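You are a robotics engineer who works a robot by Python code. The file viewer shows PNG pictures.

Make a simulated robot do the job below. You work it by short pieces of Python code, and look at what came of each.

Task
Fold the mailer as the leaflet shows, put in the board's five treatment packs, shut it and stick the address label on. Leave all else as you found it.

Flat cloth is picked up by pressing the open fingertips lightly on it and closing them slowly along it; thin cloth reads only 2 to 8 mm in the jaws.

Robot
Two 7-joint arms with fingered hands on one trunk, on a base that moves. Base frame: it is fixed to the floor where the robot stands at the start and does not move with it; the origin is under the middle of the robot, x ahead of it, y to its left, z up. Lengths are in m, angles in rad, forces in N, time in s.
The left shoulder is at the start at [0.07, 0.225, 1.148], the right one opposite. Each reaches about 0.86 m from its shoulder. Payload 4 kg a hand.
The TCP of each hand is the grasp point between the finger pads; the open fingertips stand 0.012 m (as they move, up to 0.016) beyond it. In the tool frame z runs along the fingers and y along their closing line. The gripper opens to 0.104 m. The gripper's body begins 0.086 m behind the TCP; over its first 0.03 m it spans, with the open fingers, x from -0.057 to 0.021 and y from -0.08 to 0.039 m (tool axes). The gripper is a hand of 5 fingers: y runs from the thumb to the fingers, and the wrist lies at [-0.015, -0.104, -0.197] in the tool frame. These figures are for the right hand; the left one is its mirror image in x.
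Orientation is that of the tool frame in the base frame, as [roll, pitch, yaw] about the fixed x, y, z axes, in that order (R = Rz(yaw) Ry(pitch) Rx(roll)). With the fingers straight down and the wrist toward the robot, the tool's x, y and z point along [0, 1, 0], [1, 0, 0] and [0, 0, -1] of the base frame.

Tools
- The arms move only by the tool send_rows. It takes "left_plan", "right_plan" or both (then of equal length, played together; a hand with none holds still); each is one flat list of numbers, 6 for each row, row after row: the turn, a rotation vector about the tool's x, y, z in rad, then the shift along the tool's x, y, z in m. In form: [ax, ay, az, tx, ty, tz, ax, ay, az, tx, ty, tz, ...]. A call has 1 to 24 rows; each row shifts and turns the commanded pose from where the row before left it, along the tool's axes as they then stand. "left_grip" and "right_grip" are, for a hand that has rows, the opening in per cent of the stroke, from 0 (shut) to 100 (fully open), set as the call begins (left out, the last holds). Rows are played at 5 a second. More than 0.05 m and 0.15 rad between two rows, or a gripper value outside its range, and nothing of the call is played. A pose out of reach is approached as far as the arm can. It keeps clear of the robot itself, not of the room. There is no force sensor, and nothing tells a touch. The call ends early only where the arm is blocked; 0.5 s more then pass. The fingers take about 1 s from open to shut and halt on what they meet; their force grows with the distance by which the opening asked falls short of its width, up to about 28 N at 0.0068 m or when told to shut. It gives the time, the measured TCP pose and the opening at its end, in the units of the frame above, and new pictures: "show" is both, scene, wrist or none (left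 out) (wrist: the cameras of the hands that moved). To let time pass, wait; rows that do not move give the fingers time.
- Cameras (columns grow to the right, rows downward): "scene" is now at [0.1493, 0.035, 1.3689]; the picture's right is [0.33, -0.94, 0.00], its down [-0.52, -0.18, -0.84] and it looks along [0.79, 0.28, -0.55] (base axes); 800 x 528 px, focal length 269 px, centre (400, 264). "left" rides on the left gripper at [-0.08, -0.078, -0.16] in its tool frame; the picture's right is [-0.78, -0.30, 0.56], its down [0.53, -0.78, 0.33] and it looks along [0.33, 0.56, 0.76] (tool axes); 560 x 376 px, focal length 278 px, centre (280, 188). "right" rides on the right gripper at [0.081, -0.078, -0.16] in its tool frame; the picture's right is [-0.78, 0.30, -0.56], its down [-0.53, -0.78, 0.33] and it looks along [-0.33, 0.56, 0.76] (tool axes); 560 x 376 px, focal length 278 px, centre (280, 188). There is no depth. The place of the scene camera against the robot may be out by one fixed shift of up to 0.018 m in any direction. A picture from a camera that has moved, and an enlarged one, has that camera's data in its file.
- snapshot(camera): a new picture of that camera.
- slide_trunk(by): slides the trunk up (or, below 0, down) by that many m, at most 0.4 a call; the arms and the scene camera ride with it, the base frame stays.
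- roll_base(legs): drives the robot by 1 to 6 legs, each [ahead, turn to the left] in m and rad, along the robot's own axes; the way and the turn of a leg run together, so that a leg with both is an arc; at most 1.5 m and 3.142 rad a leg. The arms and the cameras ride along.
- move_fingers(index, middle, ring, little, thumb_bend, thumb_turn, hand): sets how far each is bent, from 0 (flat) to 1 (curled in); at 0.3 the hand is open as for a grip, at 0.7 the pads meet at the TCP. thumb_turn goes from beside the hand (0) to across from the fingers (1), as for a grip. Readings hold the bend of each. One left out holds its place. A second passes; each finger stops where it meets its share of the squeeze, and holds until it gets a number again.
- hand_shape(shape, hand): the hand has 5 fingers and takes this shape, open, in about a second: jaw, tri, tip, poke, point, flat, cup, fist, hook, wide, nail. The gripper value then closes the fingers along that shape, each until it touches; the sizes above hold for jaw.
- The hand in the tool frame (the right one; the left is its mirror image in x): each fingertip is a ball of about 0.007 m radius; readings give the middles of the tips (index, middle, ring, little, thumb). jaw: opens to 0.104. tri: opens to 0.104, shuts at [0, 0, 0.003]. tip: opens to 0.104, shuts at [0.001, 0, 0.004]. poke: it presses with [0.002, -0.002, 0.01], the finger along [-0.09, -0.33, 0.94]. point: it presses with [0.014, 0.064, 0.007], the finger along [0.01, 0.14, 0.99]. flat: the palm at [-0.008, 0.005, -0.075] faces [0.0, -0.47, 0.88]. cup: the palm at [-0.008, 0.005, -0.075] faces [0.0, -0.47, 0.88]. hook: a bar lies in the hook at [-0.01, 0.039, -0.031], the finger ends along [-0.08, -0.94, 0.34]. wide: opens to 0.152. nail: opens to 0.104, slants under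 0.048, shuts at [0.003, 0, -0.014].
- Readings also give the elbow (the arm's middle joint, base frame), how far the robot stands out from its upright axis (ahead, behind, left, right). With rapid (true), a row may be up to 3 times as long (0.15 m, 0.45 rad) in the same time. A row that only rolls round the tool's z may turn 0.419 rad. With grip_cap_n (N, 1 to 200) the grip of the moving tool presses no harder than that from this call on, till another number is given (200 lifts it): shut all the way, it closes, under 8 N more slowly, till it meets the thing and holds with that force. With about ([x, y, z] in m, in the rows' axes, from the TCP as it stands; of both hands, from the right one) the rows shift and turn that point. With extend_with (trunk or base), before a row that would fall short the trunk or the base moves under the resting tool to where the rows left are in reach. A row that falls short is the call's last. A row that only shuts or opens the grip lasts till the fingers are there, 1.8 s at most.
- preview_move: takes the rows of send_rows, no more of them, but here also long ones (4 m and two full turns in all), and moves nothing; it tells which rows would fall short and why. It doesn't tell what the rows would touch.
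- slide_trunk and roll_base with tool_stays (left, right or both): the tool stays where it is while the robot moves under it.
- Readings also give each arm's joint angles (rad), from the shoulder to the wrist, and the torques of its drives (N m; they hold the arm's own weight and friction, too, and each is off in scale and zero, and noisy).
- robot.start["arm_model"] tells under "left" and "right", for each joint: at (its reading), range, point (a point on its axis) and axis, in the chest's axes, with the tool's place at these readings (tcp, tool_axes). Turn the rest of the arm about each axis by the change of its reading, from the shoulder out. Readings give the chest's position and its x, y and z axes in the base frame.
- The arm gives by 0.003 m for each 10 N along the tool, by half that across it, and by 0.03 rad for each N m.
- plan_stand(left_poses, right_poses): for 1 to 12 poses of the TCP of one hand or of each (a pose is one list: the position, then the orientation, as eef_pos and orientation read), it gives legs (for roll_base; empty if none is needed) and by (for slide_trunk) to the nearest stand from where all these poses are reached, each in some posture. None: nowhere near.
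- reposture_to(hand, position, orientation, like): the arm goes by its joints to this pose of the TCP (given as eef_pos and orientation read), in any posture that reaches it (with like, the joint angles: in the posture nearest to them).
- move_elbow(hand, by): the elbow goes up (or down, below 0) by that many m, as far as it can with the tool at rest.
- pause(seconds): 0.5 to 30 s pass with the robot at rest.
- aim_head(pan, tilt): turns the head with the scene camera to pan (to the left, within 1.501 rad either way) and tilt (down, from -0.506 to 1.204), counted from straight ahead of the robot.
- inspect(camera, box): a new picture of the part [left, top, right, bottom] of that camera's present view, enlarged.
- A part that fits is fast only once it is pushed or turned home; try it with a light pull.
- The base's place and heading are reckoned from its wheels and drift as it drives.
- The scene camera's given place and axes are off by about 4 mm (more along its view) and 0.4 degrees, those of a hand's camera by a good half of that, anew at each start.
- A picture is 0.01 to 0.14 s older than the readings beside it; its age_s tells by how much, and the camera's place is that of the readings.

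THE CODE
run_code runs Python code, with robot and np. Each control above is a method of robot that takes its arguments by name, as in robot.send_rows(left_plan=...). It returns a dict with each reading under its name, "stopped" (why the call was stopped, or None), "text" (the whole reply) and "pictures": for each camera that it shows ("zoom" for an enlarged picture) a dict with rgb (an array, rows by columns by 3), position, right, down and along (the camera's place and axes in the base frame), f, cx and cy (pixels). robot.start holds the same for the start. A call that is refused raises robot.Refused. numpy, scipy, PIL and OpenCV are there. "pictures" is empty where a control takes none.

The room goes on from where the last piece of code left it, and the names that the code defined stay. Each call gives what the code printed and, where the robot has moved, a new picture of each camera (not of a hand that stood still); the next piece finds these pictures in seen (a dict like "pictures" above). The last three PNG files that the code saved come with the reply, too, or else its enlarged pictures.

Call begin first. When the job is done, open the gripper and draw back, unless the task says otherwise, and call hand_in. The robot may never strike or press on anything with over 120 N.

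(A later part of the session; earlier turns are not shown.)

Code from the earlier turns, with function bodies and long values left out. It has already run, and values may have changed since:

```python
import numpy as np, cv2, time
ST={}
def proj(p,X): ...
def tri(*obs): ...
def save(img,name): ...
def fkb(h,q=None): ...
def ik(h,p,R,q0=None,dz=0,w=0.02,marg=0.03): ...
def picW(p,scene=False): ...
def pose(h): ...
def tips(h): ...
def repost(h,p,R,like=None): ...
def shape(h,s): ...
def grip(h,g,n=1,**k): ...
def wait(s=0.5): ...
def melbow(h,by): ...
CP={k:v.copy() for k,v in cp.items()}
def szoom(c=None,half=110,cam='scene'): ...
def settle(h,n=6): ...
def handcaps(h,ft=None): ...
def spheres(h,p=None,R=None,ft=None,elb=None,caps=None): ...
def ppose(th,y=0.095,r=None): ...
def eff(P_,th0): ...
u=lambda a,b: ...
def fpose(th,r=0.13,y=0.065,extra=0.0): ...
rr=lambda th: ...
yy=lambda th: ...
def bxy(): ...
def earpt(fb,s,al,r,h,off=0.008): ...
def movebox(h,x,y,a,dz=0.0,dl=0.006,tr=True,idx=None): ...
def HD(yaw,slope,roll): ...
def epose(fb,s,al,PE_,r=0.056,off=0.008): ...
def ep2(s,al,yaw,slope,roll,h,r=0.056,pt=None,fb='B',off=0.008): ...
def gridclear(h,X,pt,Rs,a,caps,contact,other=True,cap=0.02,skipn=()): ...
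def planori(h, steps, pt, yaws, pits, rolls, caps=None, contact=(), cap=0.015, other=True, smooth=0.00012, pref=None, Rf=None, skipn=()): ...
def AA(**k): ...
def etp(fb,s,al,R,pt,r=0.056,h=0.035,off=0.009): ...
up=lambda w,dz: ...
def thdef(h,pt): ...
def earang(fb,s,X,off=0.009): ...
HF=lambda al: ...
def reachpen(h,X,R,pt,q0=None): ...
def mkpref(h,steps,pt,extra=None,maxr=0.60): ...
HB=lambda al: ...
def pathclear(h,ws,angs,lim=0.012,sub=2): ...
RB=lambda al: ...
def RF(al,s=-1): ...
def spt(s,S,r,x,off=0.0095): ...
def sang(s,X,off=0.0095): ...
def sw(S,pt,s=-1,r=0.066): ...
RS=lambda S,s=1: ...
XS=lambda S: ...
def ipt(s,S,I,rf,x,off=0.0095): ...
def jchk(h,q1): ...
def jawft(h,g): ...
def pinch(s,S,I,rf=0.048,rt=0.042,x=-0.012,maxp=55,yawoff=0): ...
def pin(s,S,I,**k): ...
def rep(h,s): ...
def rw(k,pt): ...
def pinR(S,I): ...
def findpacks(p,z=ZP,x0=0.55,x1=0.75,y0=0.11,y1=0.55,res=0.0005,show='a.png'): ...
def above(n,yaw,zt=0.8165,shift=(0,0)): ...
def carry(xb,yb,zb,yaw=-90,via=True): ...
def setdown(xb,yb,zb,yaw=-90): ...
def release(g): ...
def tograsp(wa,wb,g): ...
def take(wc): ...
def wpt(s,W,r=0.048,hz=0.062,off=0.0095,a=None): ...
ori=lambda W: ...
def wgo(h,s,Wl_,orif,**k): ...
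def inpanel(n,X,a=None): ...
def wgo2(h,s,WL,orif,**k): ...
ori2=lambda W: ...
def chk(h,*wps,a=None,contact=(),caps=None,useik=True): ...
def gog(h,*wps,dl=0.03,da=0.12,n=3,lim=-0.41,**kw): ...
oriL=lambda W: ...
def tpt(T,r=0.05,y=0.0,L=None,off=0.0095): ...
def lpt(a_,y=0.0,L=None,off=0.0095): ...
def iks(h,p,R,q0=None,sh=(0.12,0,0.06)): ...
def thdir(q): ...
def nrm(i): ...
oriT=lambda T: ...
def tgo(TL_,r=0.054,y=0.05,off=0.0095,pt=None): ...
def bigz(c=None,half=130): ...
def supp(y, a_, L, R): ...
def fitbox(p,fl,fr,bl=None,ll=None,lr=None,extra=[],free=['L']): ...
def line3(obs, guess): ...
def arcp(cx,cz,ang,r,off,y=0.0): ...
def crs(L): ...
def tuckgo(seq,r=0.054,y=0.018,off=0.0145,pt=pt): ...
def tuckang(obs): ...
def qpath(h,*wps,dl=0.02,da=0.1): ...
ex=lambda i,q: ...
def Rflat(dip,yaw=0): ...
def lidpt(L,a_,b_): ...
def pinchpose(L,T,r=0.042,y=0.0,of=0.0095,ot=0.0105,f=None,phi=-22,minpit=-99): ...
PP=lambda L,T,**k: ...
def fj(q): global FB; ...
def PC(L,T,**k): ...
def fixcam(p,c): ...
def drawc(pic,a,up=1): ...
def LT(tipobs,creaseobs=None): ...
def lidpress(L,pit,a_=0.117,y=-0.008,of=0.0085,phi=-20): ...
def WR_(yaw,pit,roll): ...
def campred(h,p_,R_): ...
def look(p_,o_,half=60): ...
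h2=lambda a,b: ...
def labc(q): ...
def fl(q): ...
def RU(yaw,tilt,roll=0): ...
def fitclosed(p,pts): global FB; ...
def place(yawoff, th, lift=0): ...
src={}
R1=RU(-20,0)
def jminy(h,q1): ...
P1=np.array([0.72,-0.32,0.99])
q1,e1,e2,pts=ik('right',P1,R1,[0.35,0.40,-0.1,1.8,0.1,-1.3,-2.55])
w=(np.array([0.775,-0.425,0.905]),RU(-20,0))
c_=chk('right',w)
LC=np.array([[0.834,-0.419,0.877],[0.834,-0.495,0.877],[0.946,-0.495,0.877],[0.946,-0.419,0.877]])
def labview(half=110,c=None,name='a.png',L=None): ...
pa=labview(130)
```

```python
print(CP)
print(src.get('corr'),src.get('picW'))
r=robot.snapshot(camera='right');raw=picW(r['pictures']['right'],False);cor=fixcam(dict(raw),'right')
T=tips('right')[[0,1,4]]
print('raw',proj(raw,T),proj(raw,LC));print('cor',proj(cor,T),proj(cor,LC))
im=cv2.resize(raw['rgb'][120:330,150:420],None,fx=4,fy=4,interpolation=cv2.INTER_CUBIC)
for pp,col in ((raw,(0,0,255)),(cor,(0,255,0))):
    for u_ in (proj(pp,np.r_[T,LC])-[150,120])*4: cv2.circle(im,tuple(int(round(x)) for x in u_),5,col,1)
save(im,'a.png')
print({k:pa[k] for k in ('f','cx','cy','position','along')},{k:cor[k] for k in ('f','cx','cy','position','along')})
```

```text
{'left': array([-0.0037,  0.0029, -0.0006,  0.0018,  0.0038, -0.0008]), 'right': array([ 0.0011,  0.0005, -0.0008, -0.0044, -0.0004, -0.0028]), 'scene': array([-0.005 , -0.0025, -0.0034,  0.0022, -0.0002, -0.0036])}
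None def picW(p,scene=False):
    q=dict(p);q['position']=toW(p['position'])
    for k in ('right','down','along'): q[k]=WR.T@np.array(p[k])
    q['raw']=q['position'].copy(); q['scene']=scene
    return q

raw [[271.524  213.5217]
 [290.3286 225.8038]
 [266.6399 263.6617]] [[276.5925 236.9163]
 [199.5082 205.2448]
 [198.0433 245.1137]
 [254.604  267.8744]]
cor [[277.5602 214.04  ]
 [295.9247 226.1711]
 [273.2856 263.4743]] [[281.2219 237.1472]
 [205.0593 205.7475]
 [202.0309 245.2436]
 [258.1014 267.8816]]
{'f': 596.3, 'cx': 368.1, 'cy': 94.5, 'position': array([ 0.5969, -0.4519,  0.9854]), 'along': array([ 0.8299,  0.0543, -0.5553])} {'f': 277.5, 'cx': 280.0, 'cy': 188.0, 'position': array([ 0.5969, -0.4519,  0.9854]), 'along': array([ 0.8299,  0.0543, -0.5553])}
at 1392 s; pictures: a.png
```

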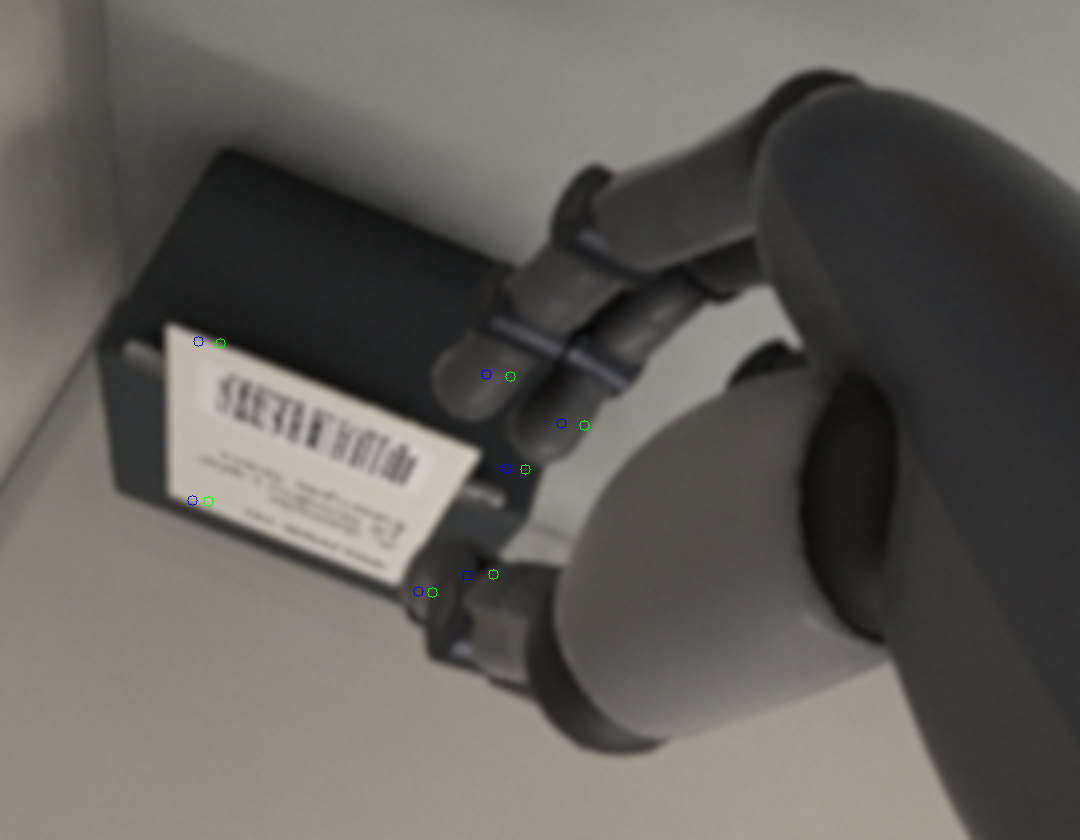

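```python
def rawz(c,half):
    r=robot.snapshot(camera='right');p=picW(r['pictures']['right'],False)
    u_,v_=proj(p,c);hv=half*376/560;u_=np.clip(u_,half,560-half);v_=np.clip(v_,hv,376-hv)
    r=robot.inspect(camera='right',box=[int(u_-half),int(v_-hv),int(u_+half),int(v_+hv)])
    return picW(r['pictures']['zoom'],False)
def labcorners(p,L,thr=None,dbg=None):
    g=cv2.cvtColor(p['rgb'],cv2.COLOR_RGB2GRAY).astype(float)
    return g
def show2(p,name,k=2):
    save(cv2.resize(p['rgb'],None,fx=k,fy=k,interpolation=cv2.INTER_CUBIC),name)
V1=rawz(LC.mean(0)+[-0.02,0,0],100);V1['T']=tips('right');V1['pose']=pose('right');show2(V1,'a.png')
gog('right',(np.array([0.775,-0.405,0.975]),RU(-20,0)),dl=0.02);wait(0.6)
V2=rawz(LC.mean(0)+[-0.02,0,0],90);V2['T']=tips('right');V2['pose']=pose('right');show2(V2,'b.png')
gog('right',(np.array([0.79,-0.355,0.90]),RU(-20,0)),dl=0.02);wait(0.6)
V3=rawz(LC.mean(0)+[-0.02,0,0],90);V3['T']=tips('right');V3['pose']=pose('right');show2(V3,'c.png')
```

```text
right at [ 0.774  -0.4053  0.9748] err mm [-1.  -0.3 -0.2] elb [ 0.3  -0.37  0.99] [0.517, 0.557, -0.243, 1.529, 0.168, -1.115, -2.569]
right at [ 0.7906 -0.3545  0.9001] err mm [0.6 0.5 0.1] elb [ 0.31 -0.33  0.97] [0.499, 0.414, -0.318, 1.368, -0.019, -0.969, -2.463]
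at 1397 s; pictures: scene, right, a.png, b.png, c.png
```

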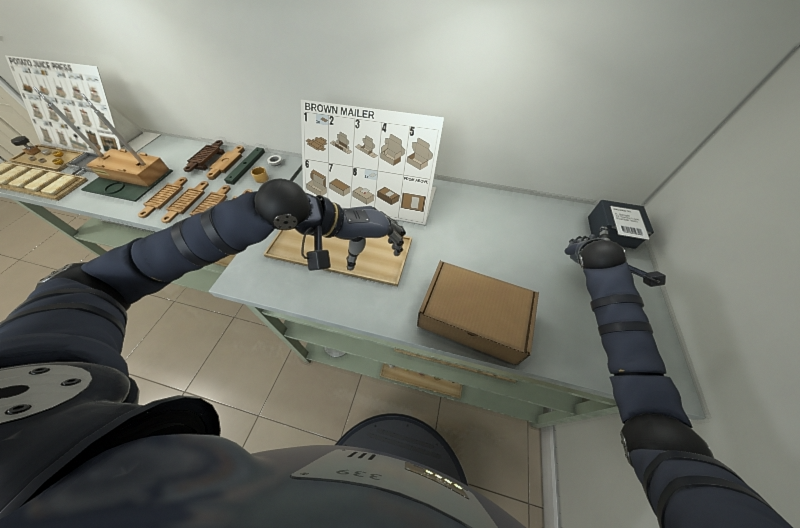

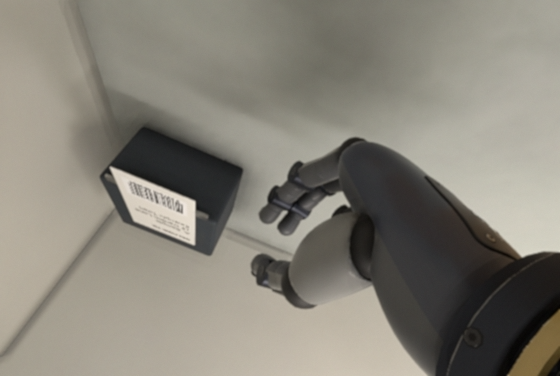

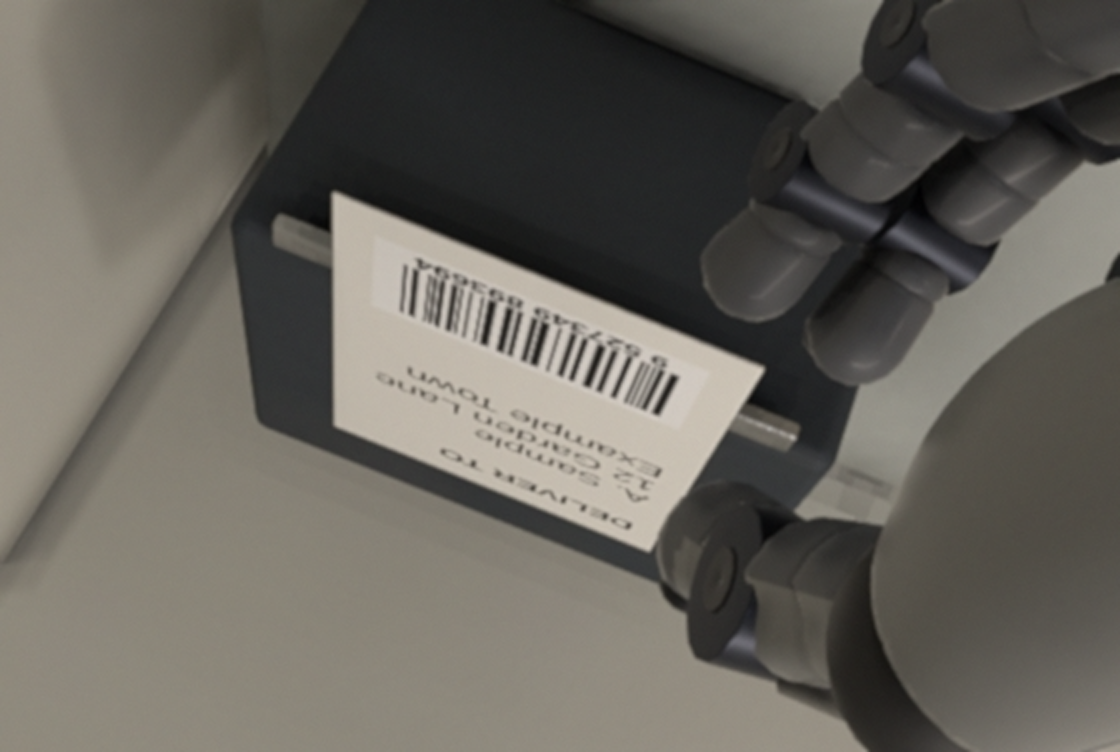

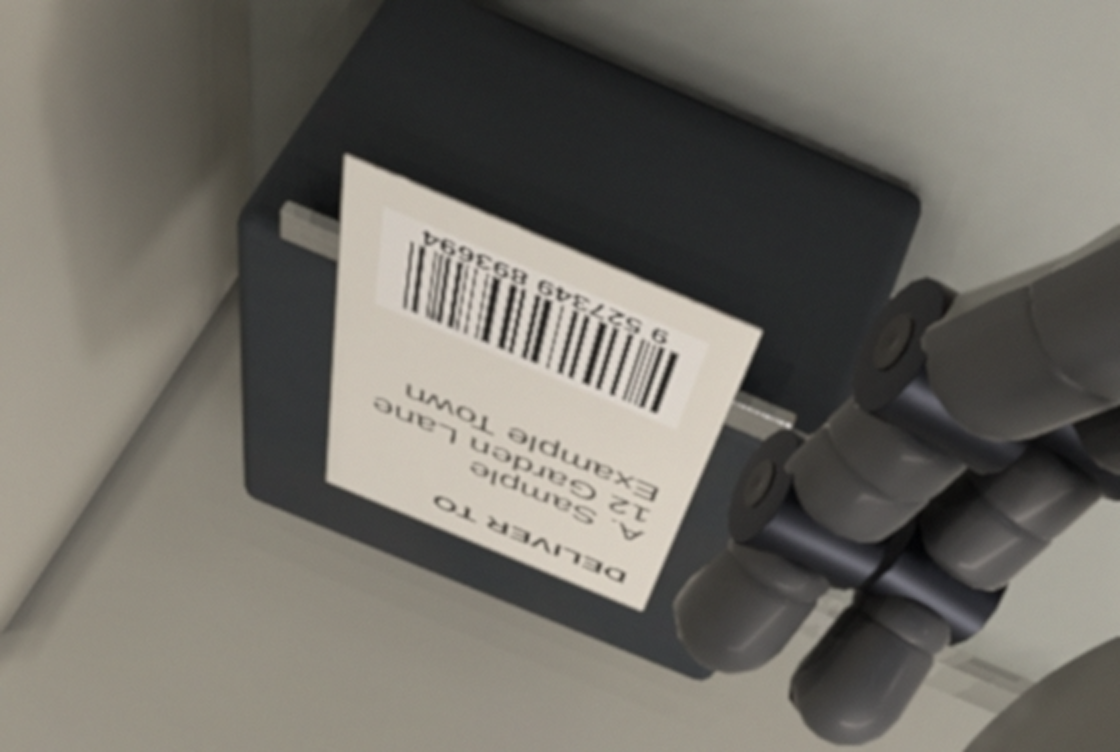

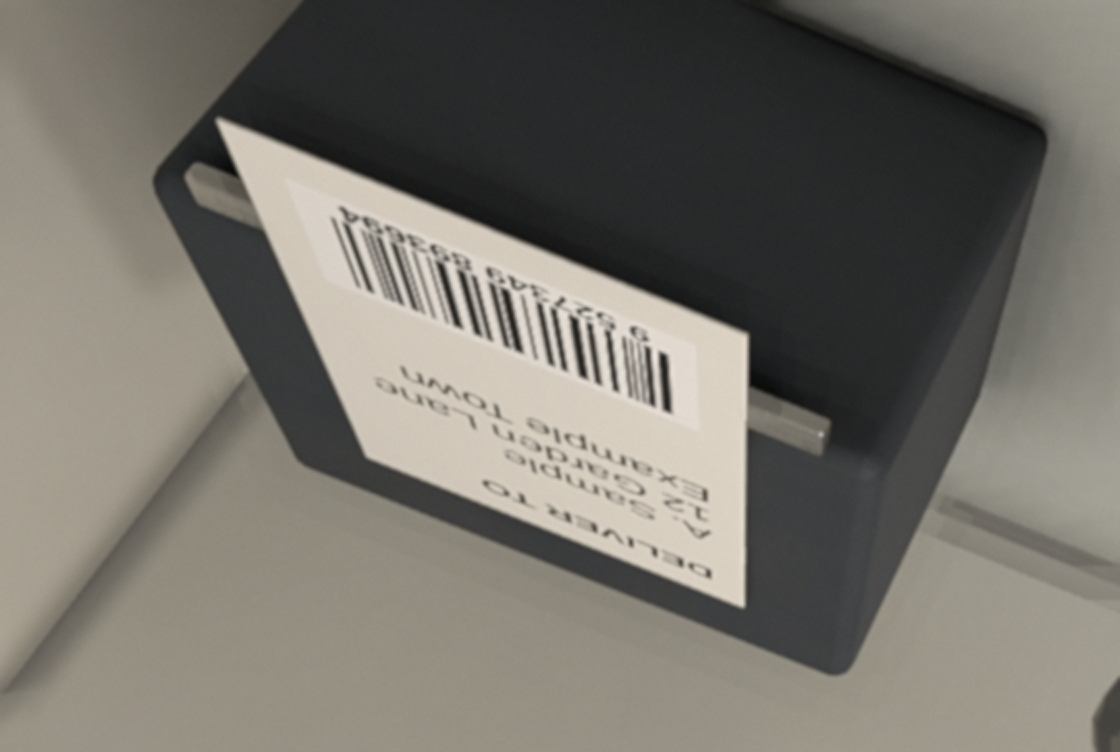

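```python
obs={'NL':[(766,368),(762,329),(748,333)],'NR':[(333,191),(345,153),(217,118)],'FR':[(335,427),(327,481),(366,457)],'FL':[(649,549),(642,611),(745,607)],
 'barR_top':[(273,227),(280,210),(186,176)],'barL_back':[(789,448),None,(822,454)],'dispFR':[(258,421),(247,492),(301,463)],'dispBotL':[None,(918,197),(1045,130)]}
Vs=[V1,V2,V3];TR={}
for k,o in obs.items():
    X,rs=tri(*[(V,a[0]/2,a[1]/2) for V,a in zip(Vs,o) if a]);TR[k]=X;print(k,np.round(X,4),rs)
print(np.linalg.norm(TR['NL']-TR['NR']),np.linalg.norm(TR['FL']-TR['FR']),np.linalg.norm(TR['NL']-TR['FL']),np.linalg.norm(TR['NR']-TR['FR']))
print(proj(V1,V1['T'][[0,1,4]])*2,V1['f']*2*0.007/0.19)
print(proj(V2,V2['T'][[0,1]])*2)
```

```text
NL [ 0.8296 -0.4266  0.8777] [0.0003, 0.0006, 0.0009]
NR [ 0.8297 -0.5017  0.8779] [0.0003, 0.0006, 0.0008]
FR [ 0.9416 -0.5014  0.8789] [0.0004, 0.0008, 0.0012]
FL [ 0.9451 -0.4268  0.8772] [0.0001, 0.0008, 0.0009]
barR_top [ 0.8537 -0.5133  0.8773] [0.0006, 0.0005, 0.001]
barL_back [ 0.8579 -0.415   0.8776] [0.0001, 0.0001]
dispFR [ 0.9688 -0.522   0.8762] [0.0002, 0.0005, 0.0007]
dispBotL [ 0.8657 -0.4071  0.803 ] [0.0007, 0.0007]
0.07512879531111814 0.07470668559612885 0.11555836291398101 0.1118426207683098
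[[774.5787 259.1857]
 [879.3426 327.6115]
 [747.3688 538.524 ]] 56.95789473684211
[[750.1516 612.2876]
 [866.4894 687.9451]]
at 1397 s; pictures: none, as the robot has not moved
```

```python
LC=np.array([[0.829,-0.4255,0.8773],[0.829,-0.5005,0.8773],[0.942,-0.5005,0.8773],[0.942,-0.4255,0.8773]])
Rp=RU(-17,0);pg=np.array([0.835,-0.459,0.877])
ws=[(pg+[-0.05,0.02,0.012],Rp),(pg+[-0.035,0.003,0.0],Rp),(pg+[-0.022,0,0],Rp)]
print(np.round(qpath('right',*ws,(pg,Rp))[[0,-3,-1]],2))
if chk('right',*ws)>0.01:
    gog('right',*ws,dl=0.015);wait(0.6)
V4=rawz(pg,70);show2(V4,'a.png');print(np.round(tips('right'),4));print(proj(V4,LC)*2)
p2=szoom(pg,half=45);save(p2['rgb'],'b.png')
```

```text
[[ 0.49  0.45 -0.31  1.36  0.03 -0.94 -2.49 -0.34  0.  ]
 [ 0.6   0.55 -0.32  1.05  0.28 -0.69 -2.71 -0.37  0.  ]
 [ 0.69  0.51 -0.34  0.91  0.29 -0.64 -2.75 -0.35  0.  ]]
chk right min clear 23.0 mm mid1/table step 10 / 13 ik 0.000 elb y -0.37 z 0.97 q [ 0.6   0.55 -0.32  1.05  0.28 -0.69 -2.71]
right at [ 0.8138 -0.4583  0.8782] err mm [0.8 0.7 1.2] elb [ 0.32 -0.37  1.  ] [0.611, 0.574, -0.379, 1.049, 0.29, -0.681, -2.653]
[[ 0.8145 -0.4682  0.8616]
 [ 0.8201 -0.4511  0.8616]
 [ 0.7678 -0.4186  0.8854]
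 [ 0.7648 -0.4056  0.8863]
 [ 0.8159 -0.4593  0.8965]]
[[903.3437 502.357 ]
 [163.2596 181.4135]
 [ 65.1814 496.0322]
 [578.6111 710.4996]]
at 1401 s; pictures: scene, right, a.png, b.png
```

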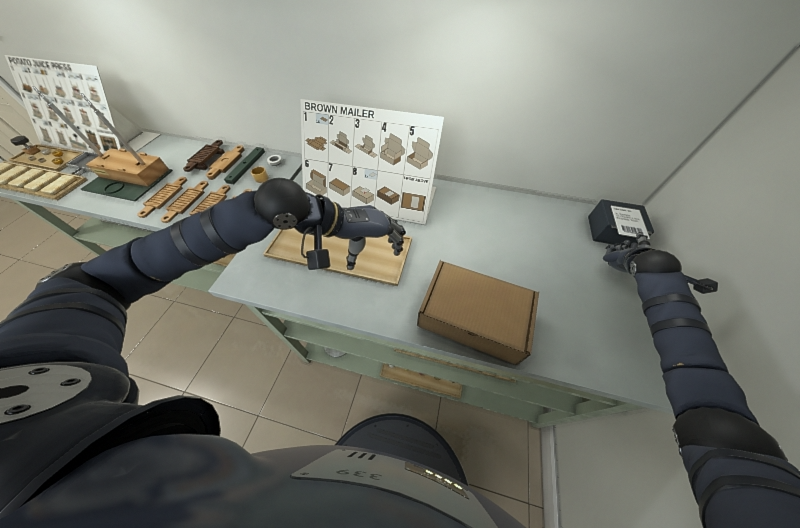

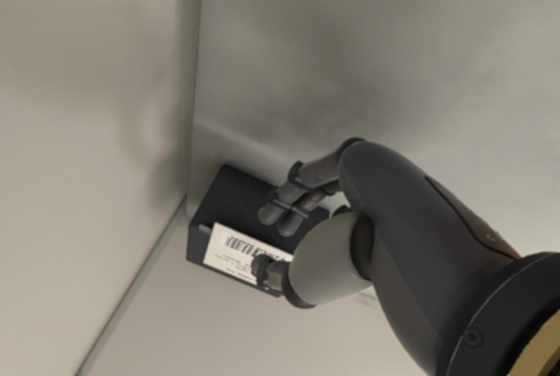

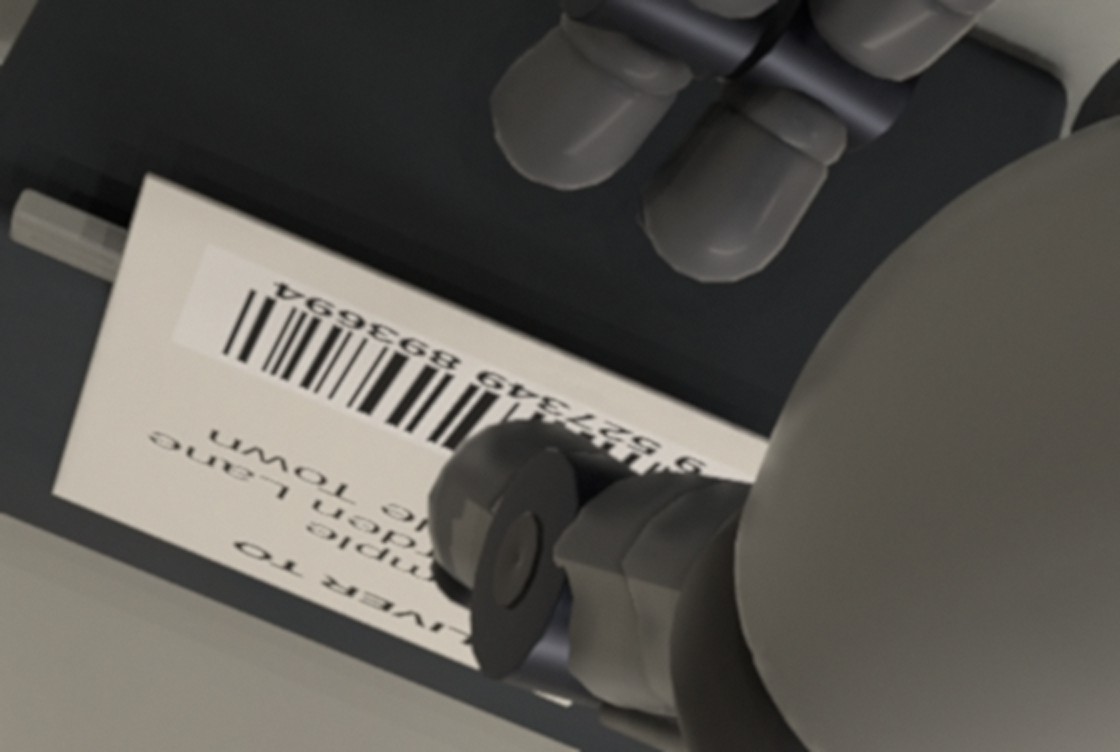

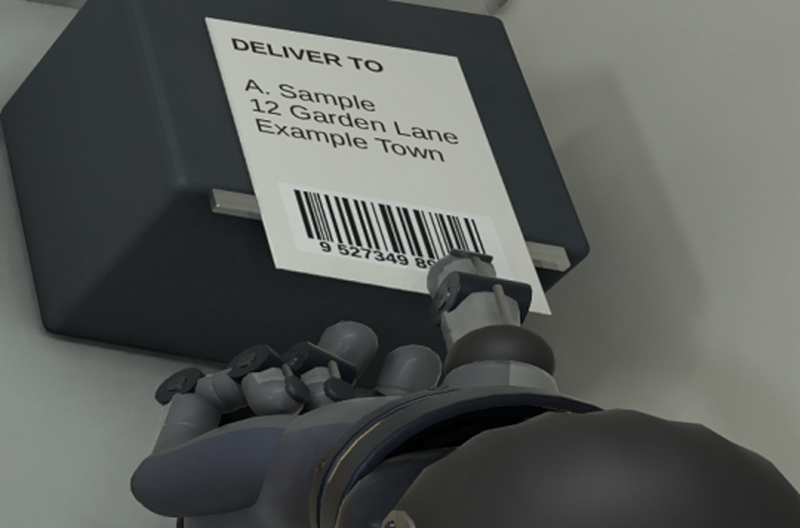

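```python
gog('right',(pg+[0,0,-0.0008],Rp),dl=0.008);wait(0.6)
V5=rawz(pg,70);show2(V5,'a.png');print(np.round(tips('right'),4))
p2=szoom(pg,half=45);save(p2['rgb'],'b.png')
```

```text
right at [ 0.8336 -0.4581  0.8757] err mm [-1.4  0.9 -0.5] elb [ 0.34 -0.36  1.02] [0.7, 0.532, -0.407, 0.908, 0.305, -0.63, -2.693]
[[ 0.8348 -0.4676  0.8587]
 [ 0.8404 -0.4505  0.8587]
 [ 0.7881 -0.4181  0.8825]
 [ 0.7851 -0.405   0.8834]
 [ 0.8362 -0.4587  0.8936]]
at 1403 s; pictures: scene, right, a.png, b.png
```

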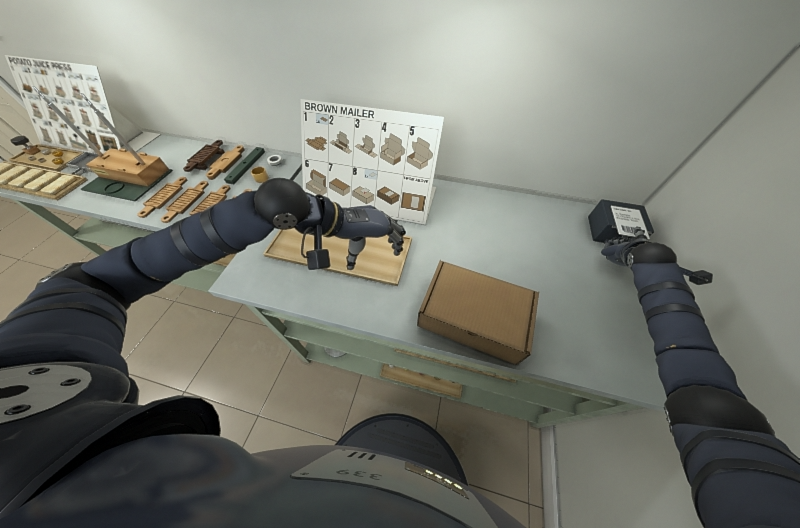

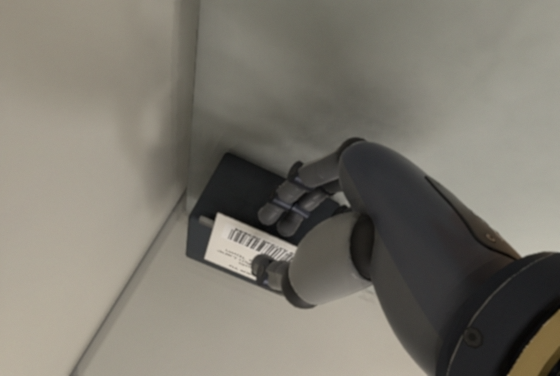

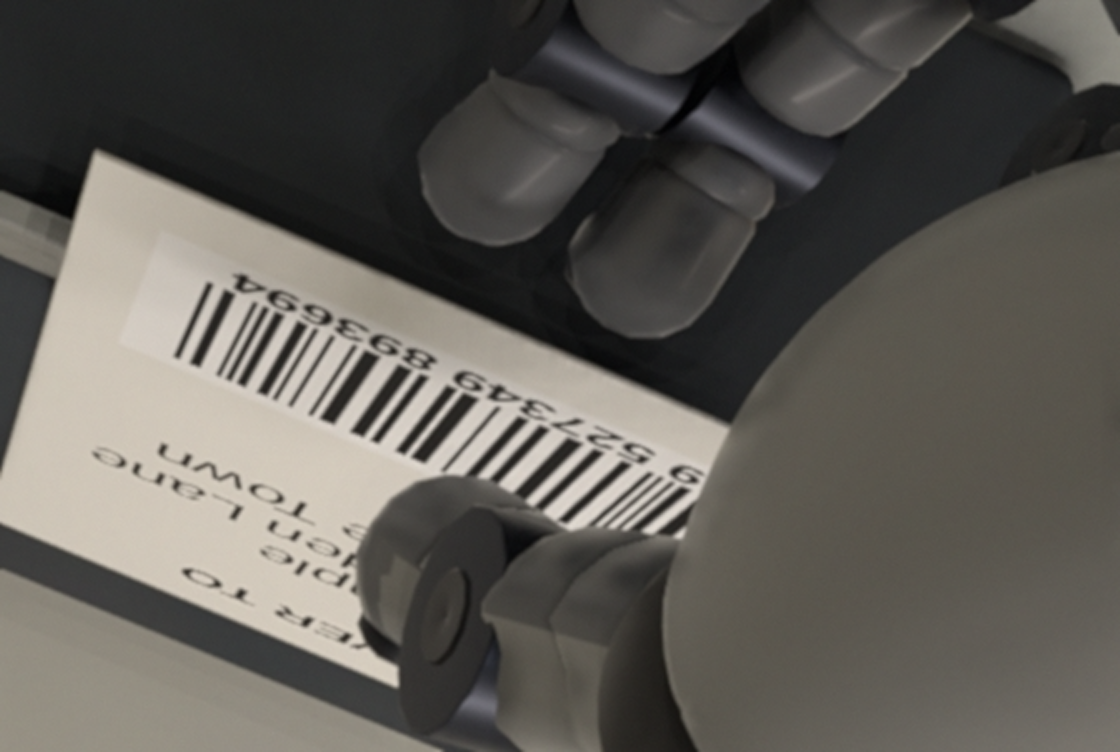

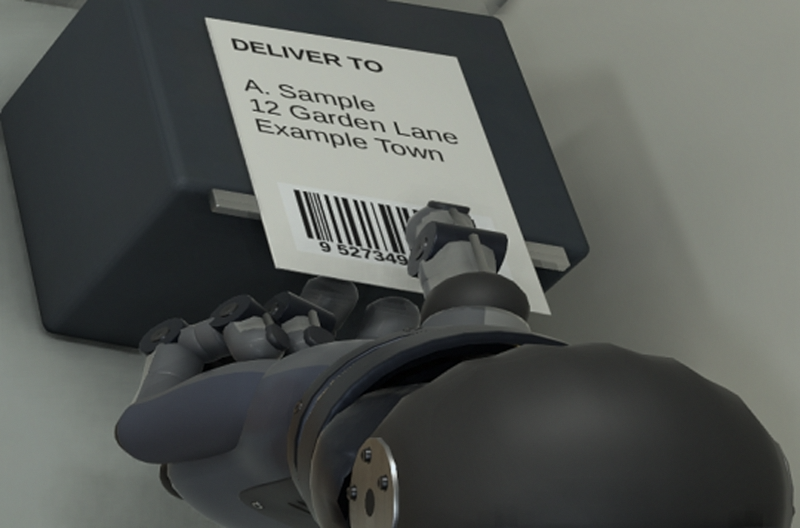

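```python
gog('right',(pg+[0.002,0,0.0005],Rp),dl=0.008)
grip('right',7,n=3);settle('right')
V6=rawz(pg,70);show2(V6,'a.png');print(np.round(tips('right'),4),ST['right_gripper_width'])
p2=szoom(pg,half=45);save(p2['rgb'],'b.png')
```

```text
right at [ 0.8368 -0.4586  0.8784] err mm [-0.2  0.4  0.9] elb [ 0.34 -0.36  1.02] [0.707, 0.529, -0.41, 0.901, 0.307, -0.63, -2.697]
right at [ 0.8369 -0.459   0.8783] err mm [-0.1  0.   0.8] rot [ 0.     0.    -0.006] w 0.0091 elb [ 0.34 -0.36  1.02]
[[ 0.8387 -0.4677  0.8662]
 [ 0.8444 -0.4505  0.8668]
 [ 0.7911 -0.4174  0.8834]
 [ 0.7889 -0.4046  0.8839]
 [ 0.8399 -0.4591  0.8893]] 0.0094
at 1407 s; pictures: scene, right, a.png, b.png
```

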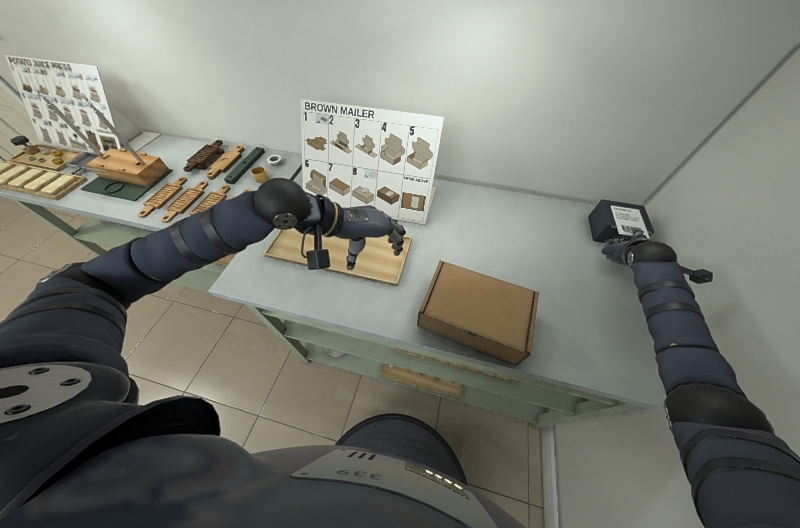

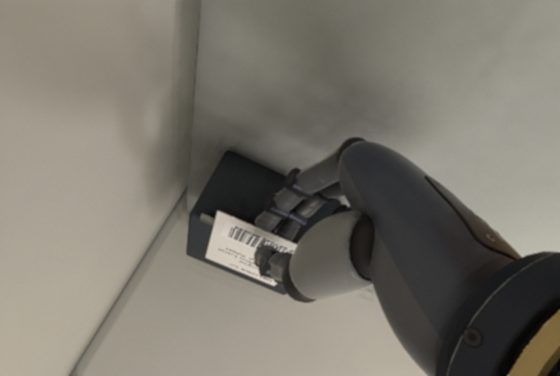

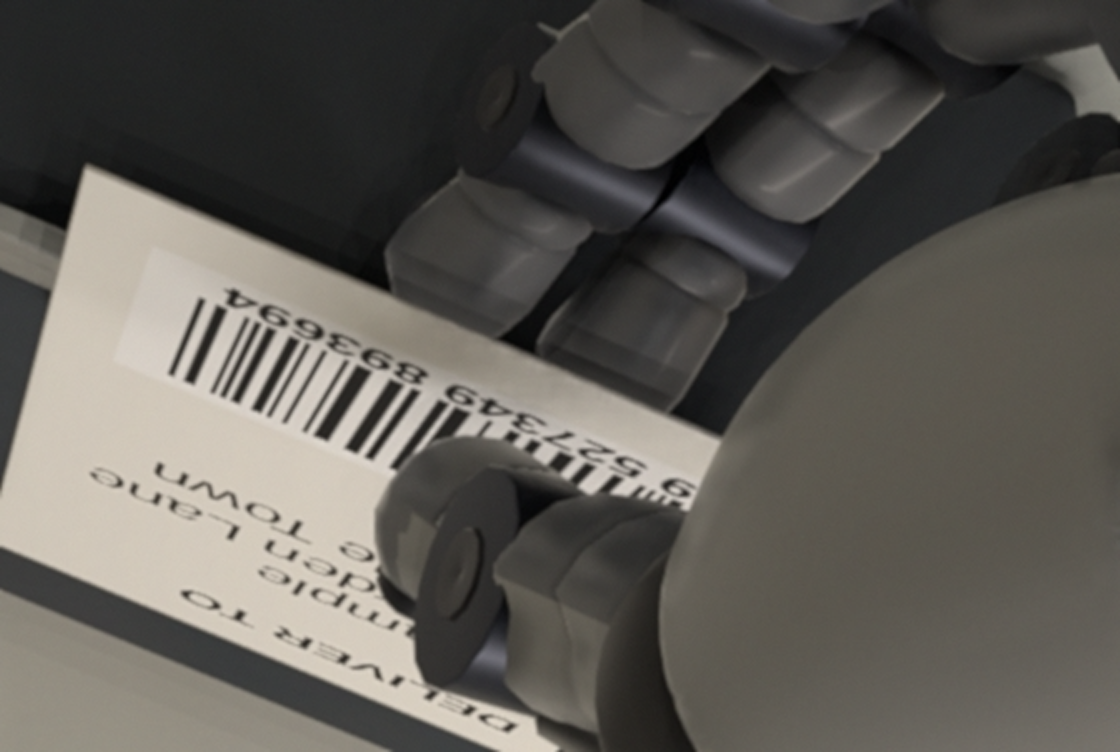

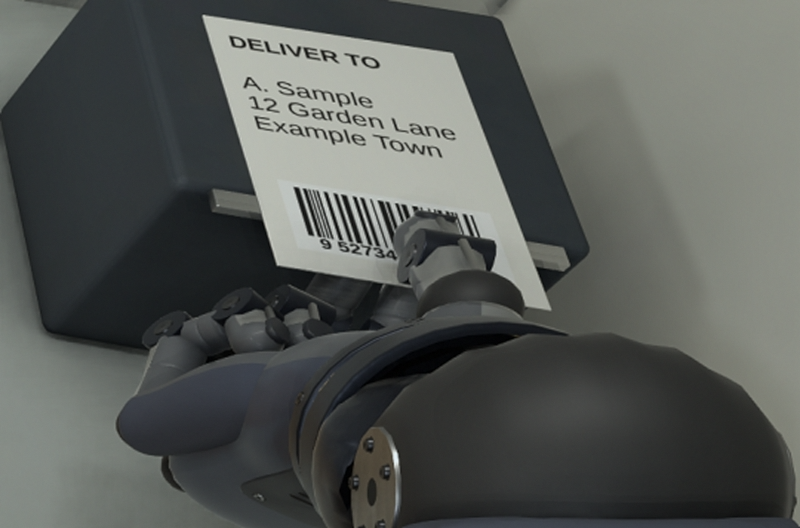

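```python
grip('right',0,n=4);settle('right')
V7=rawz(pg,70);show2(V7,'a.png');print(np.round(tips('right'),4),ST['right_gripper_width']);print(np.round(ST['right_fingertips'],4))
p2=szoom(pg,half=45);save(p2['rgb'],'b.png')
```

```text
right at [ 0.8374 -0.4582  0.8763] err mm [ 0.4  0.8 -1.2] rot [-0.    -0.001 -0.005] w 0.0 elb [ 0.35 -0.36  1.02]
[[ 0.8386 -0.4662  0.8726]
 [ 0.8431 -0.4503  0.8732]
 [ 0.7828 -0.4154  0.8814]
 [ 0.7819 -0.4021  0.8821]
 [ 0.839  -0.4586  0.8814]] 0.0
[[ 0.0074  0.0036  0.0035]
 [-0.0091  0.003   0.0031]
 [-0.0245 -0.0051 -0.0649]
 [-0.0369 -0.0058 -0.0697]
 [ 0.     -0.0052  0.0016]]
at 1410 s; pictures: scene, right, a.png, b.png
```

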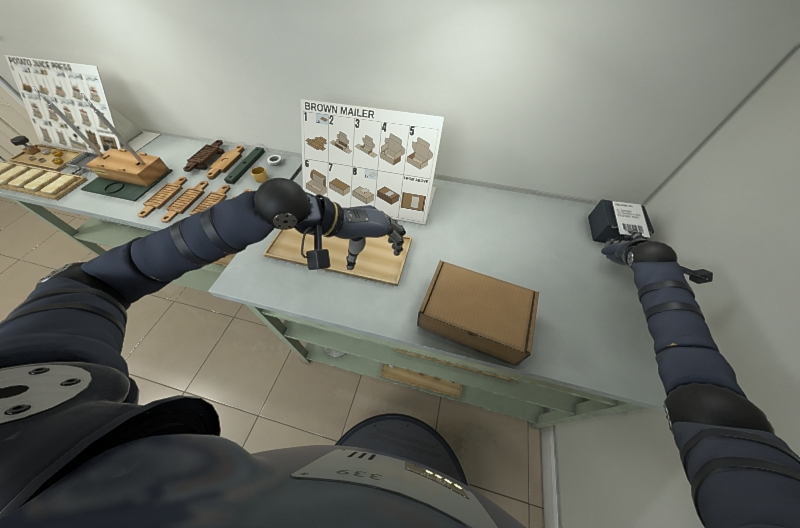

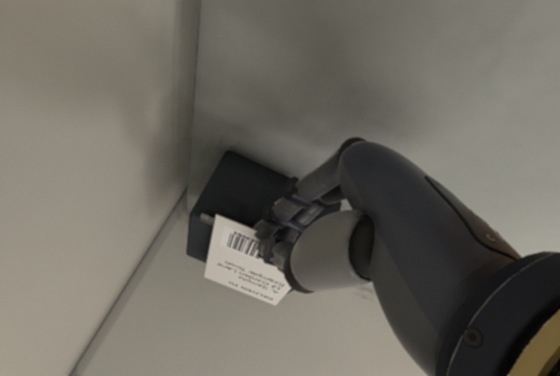

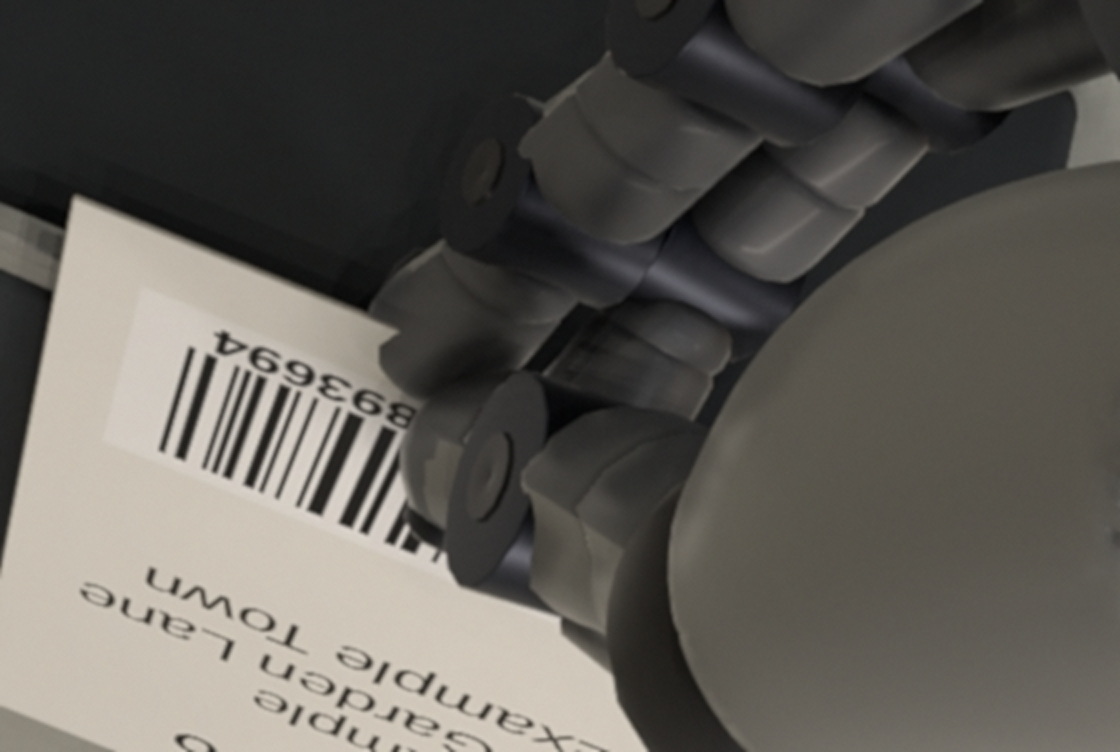

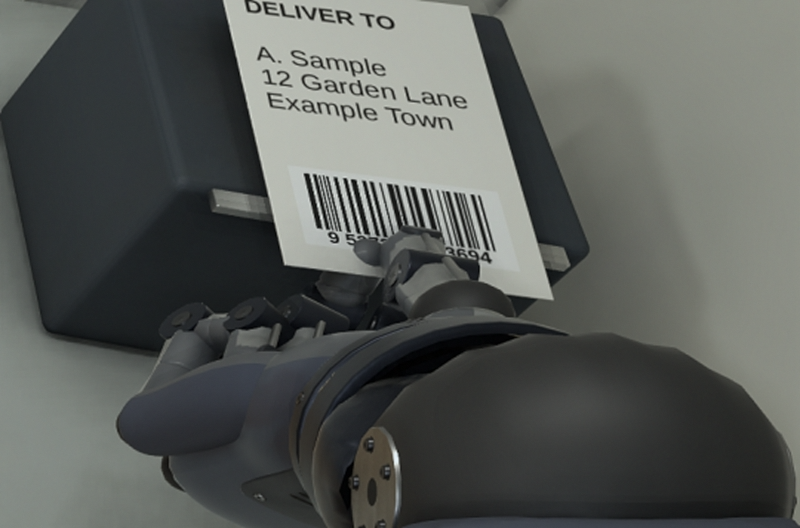

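```python
grip('right',0,n=4,grip_cap_n=8);settle('right')
V7=rawz(pg+[0.03,0,0.01],90);show2(V7,'a.png');print(ST['right_gripper_width']);print(np.round(ST['right_fingertips'],4))
p2=szoom(pg+[0.03,0,0.01],half=50);save(p2['rgb'],'b.png')
```

```text
right at [ 0.8374 -0.4581  0.8763] err mm [ 0.4  0.9 -1.2] rot [ 0.     0.    -0.005] w 0.0 elb [ 0.35 -0.36  1.02]
0.0
[[ 0.0091  0.0041  0.0035]
 [-0.0092  0.0046  0.0042]
 [-0.0253 -0.0039 -0.0655]
 [-0.0369 -0.0058 -0.0697]
 [ 0.0001 -0.0076  0.0033]]
at 1412 s; pictures: scene, a.png, b.png
```

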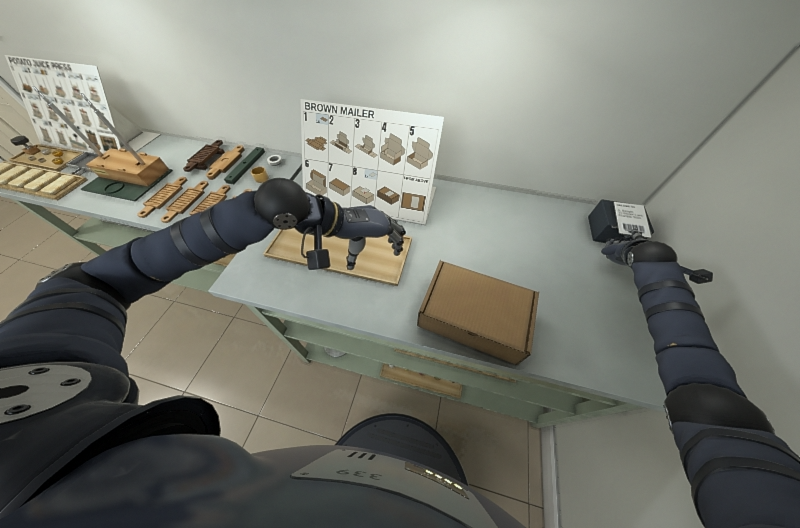

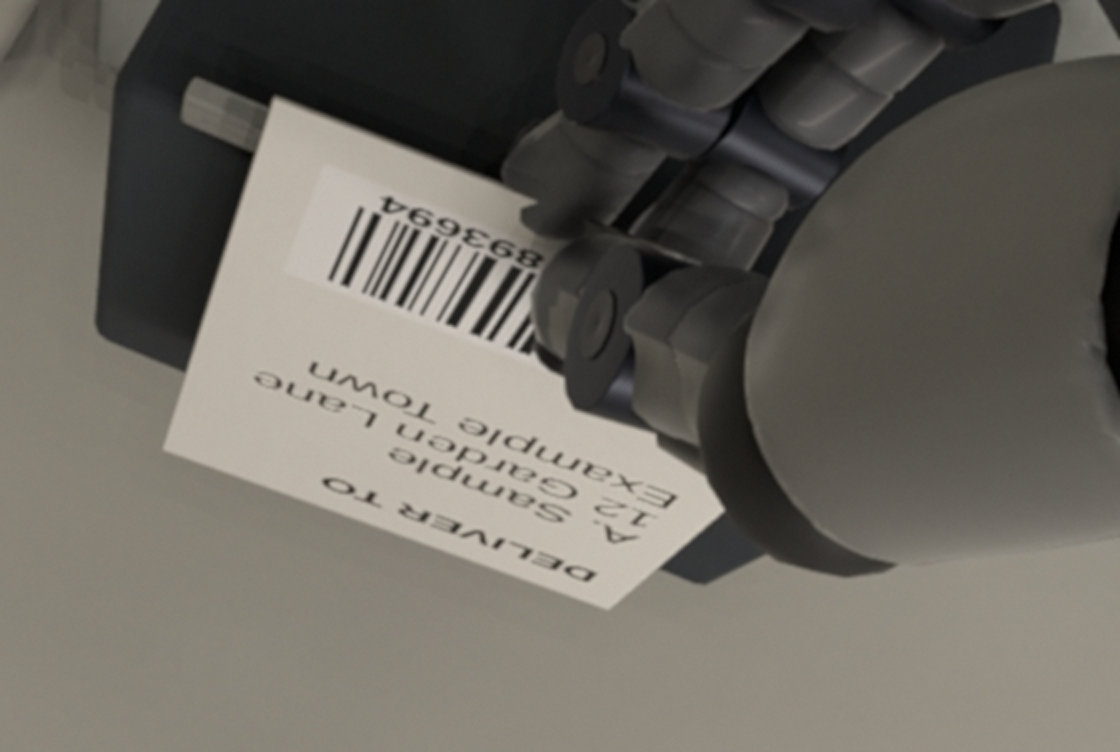

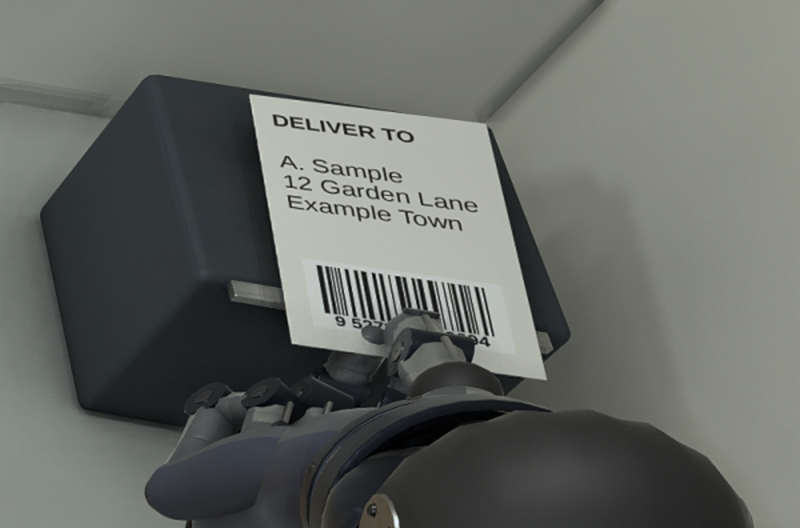

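```python
gog('right',(pg+[0.0,0,0.012],Rp),dl=0.004)
gog('right',(pg+[-0.005,0.003,0.035],Rp),dl=0.008);wait(0.5)
V8=rawz(pose('right')[0]+[0.04,0,0.005],90);show2(V8,'a.png');print(ST['right_gripper_width']);print(np.round(ST['right_fingertips'],4))
p2=szoom(pg+[0.03,0,0.02],half=55);save(p2['rgb'],'b.png')
```

```text
right at [ 0.8354 -0.4583  0.8892] err mm [0.4 0.7 0.2] elb [ 0.34 -0.36  1.02] [0.705, 0.545, -0.408, 0.942, 0.314, -0.665, -2.693]
right at [ 0.8306 -0.4553  0.9128] err mm [0.6 0.7 0.8] elb [ 0.33 -0.37  1.02] [0.686, 0.579, -0.403, 1.052, 0.321, -0.747, -2.669]
0.0
[[ 0.0091  0.0041  0.0035]
 [-0.0092  0.0046  0.0042]
 [-0.0253 -0.0039 -0.0655]
 [-0.0369 -0.0058 -0.0697]
 [ 0.0001 -0.0076  0.0033]]
at 1414 s; pictures: scene, right, a.png, b.png
```

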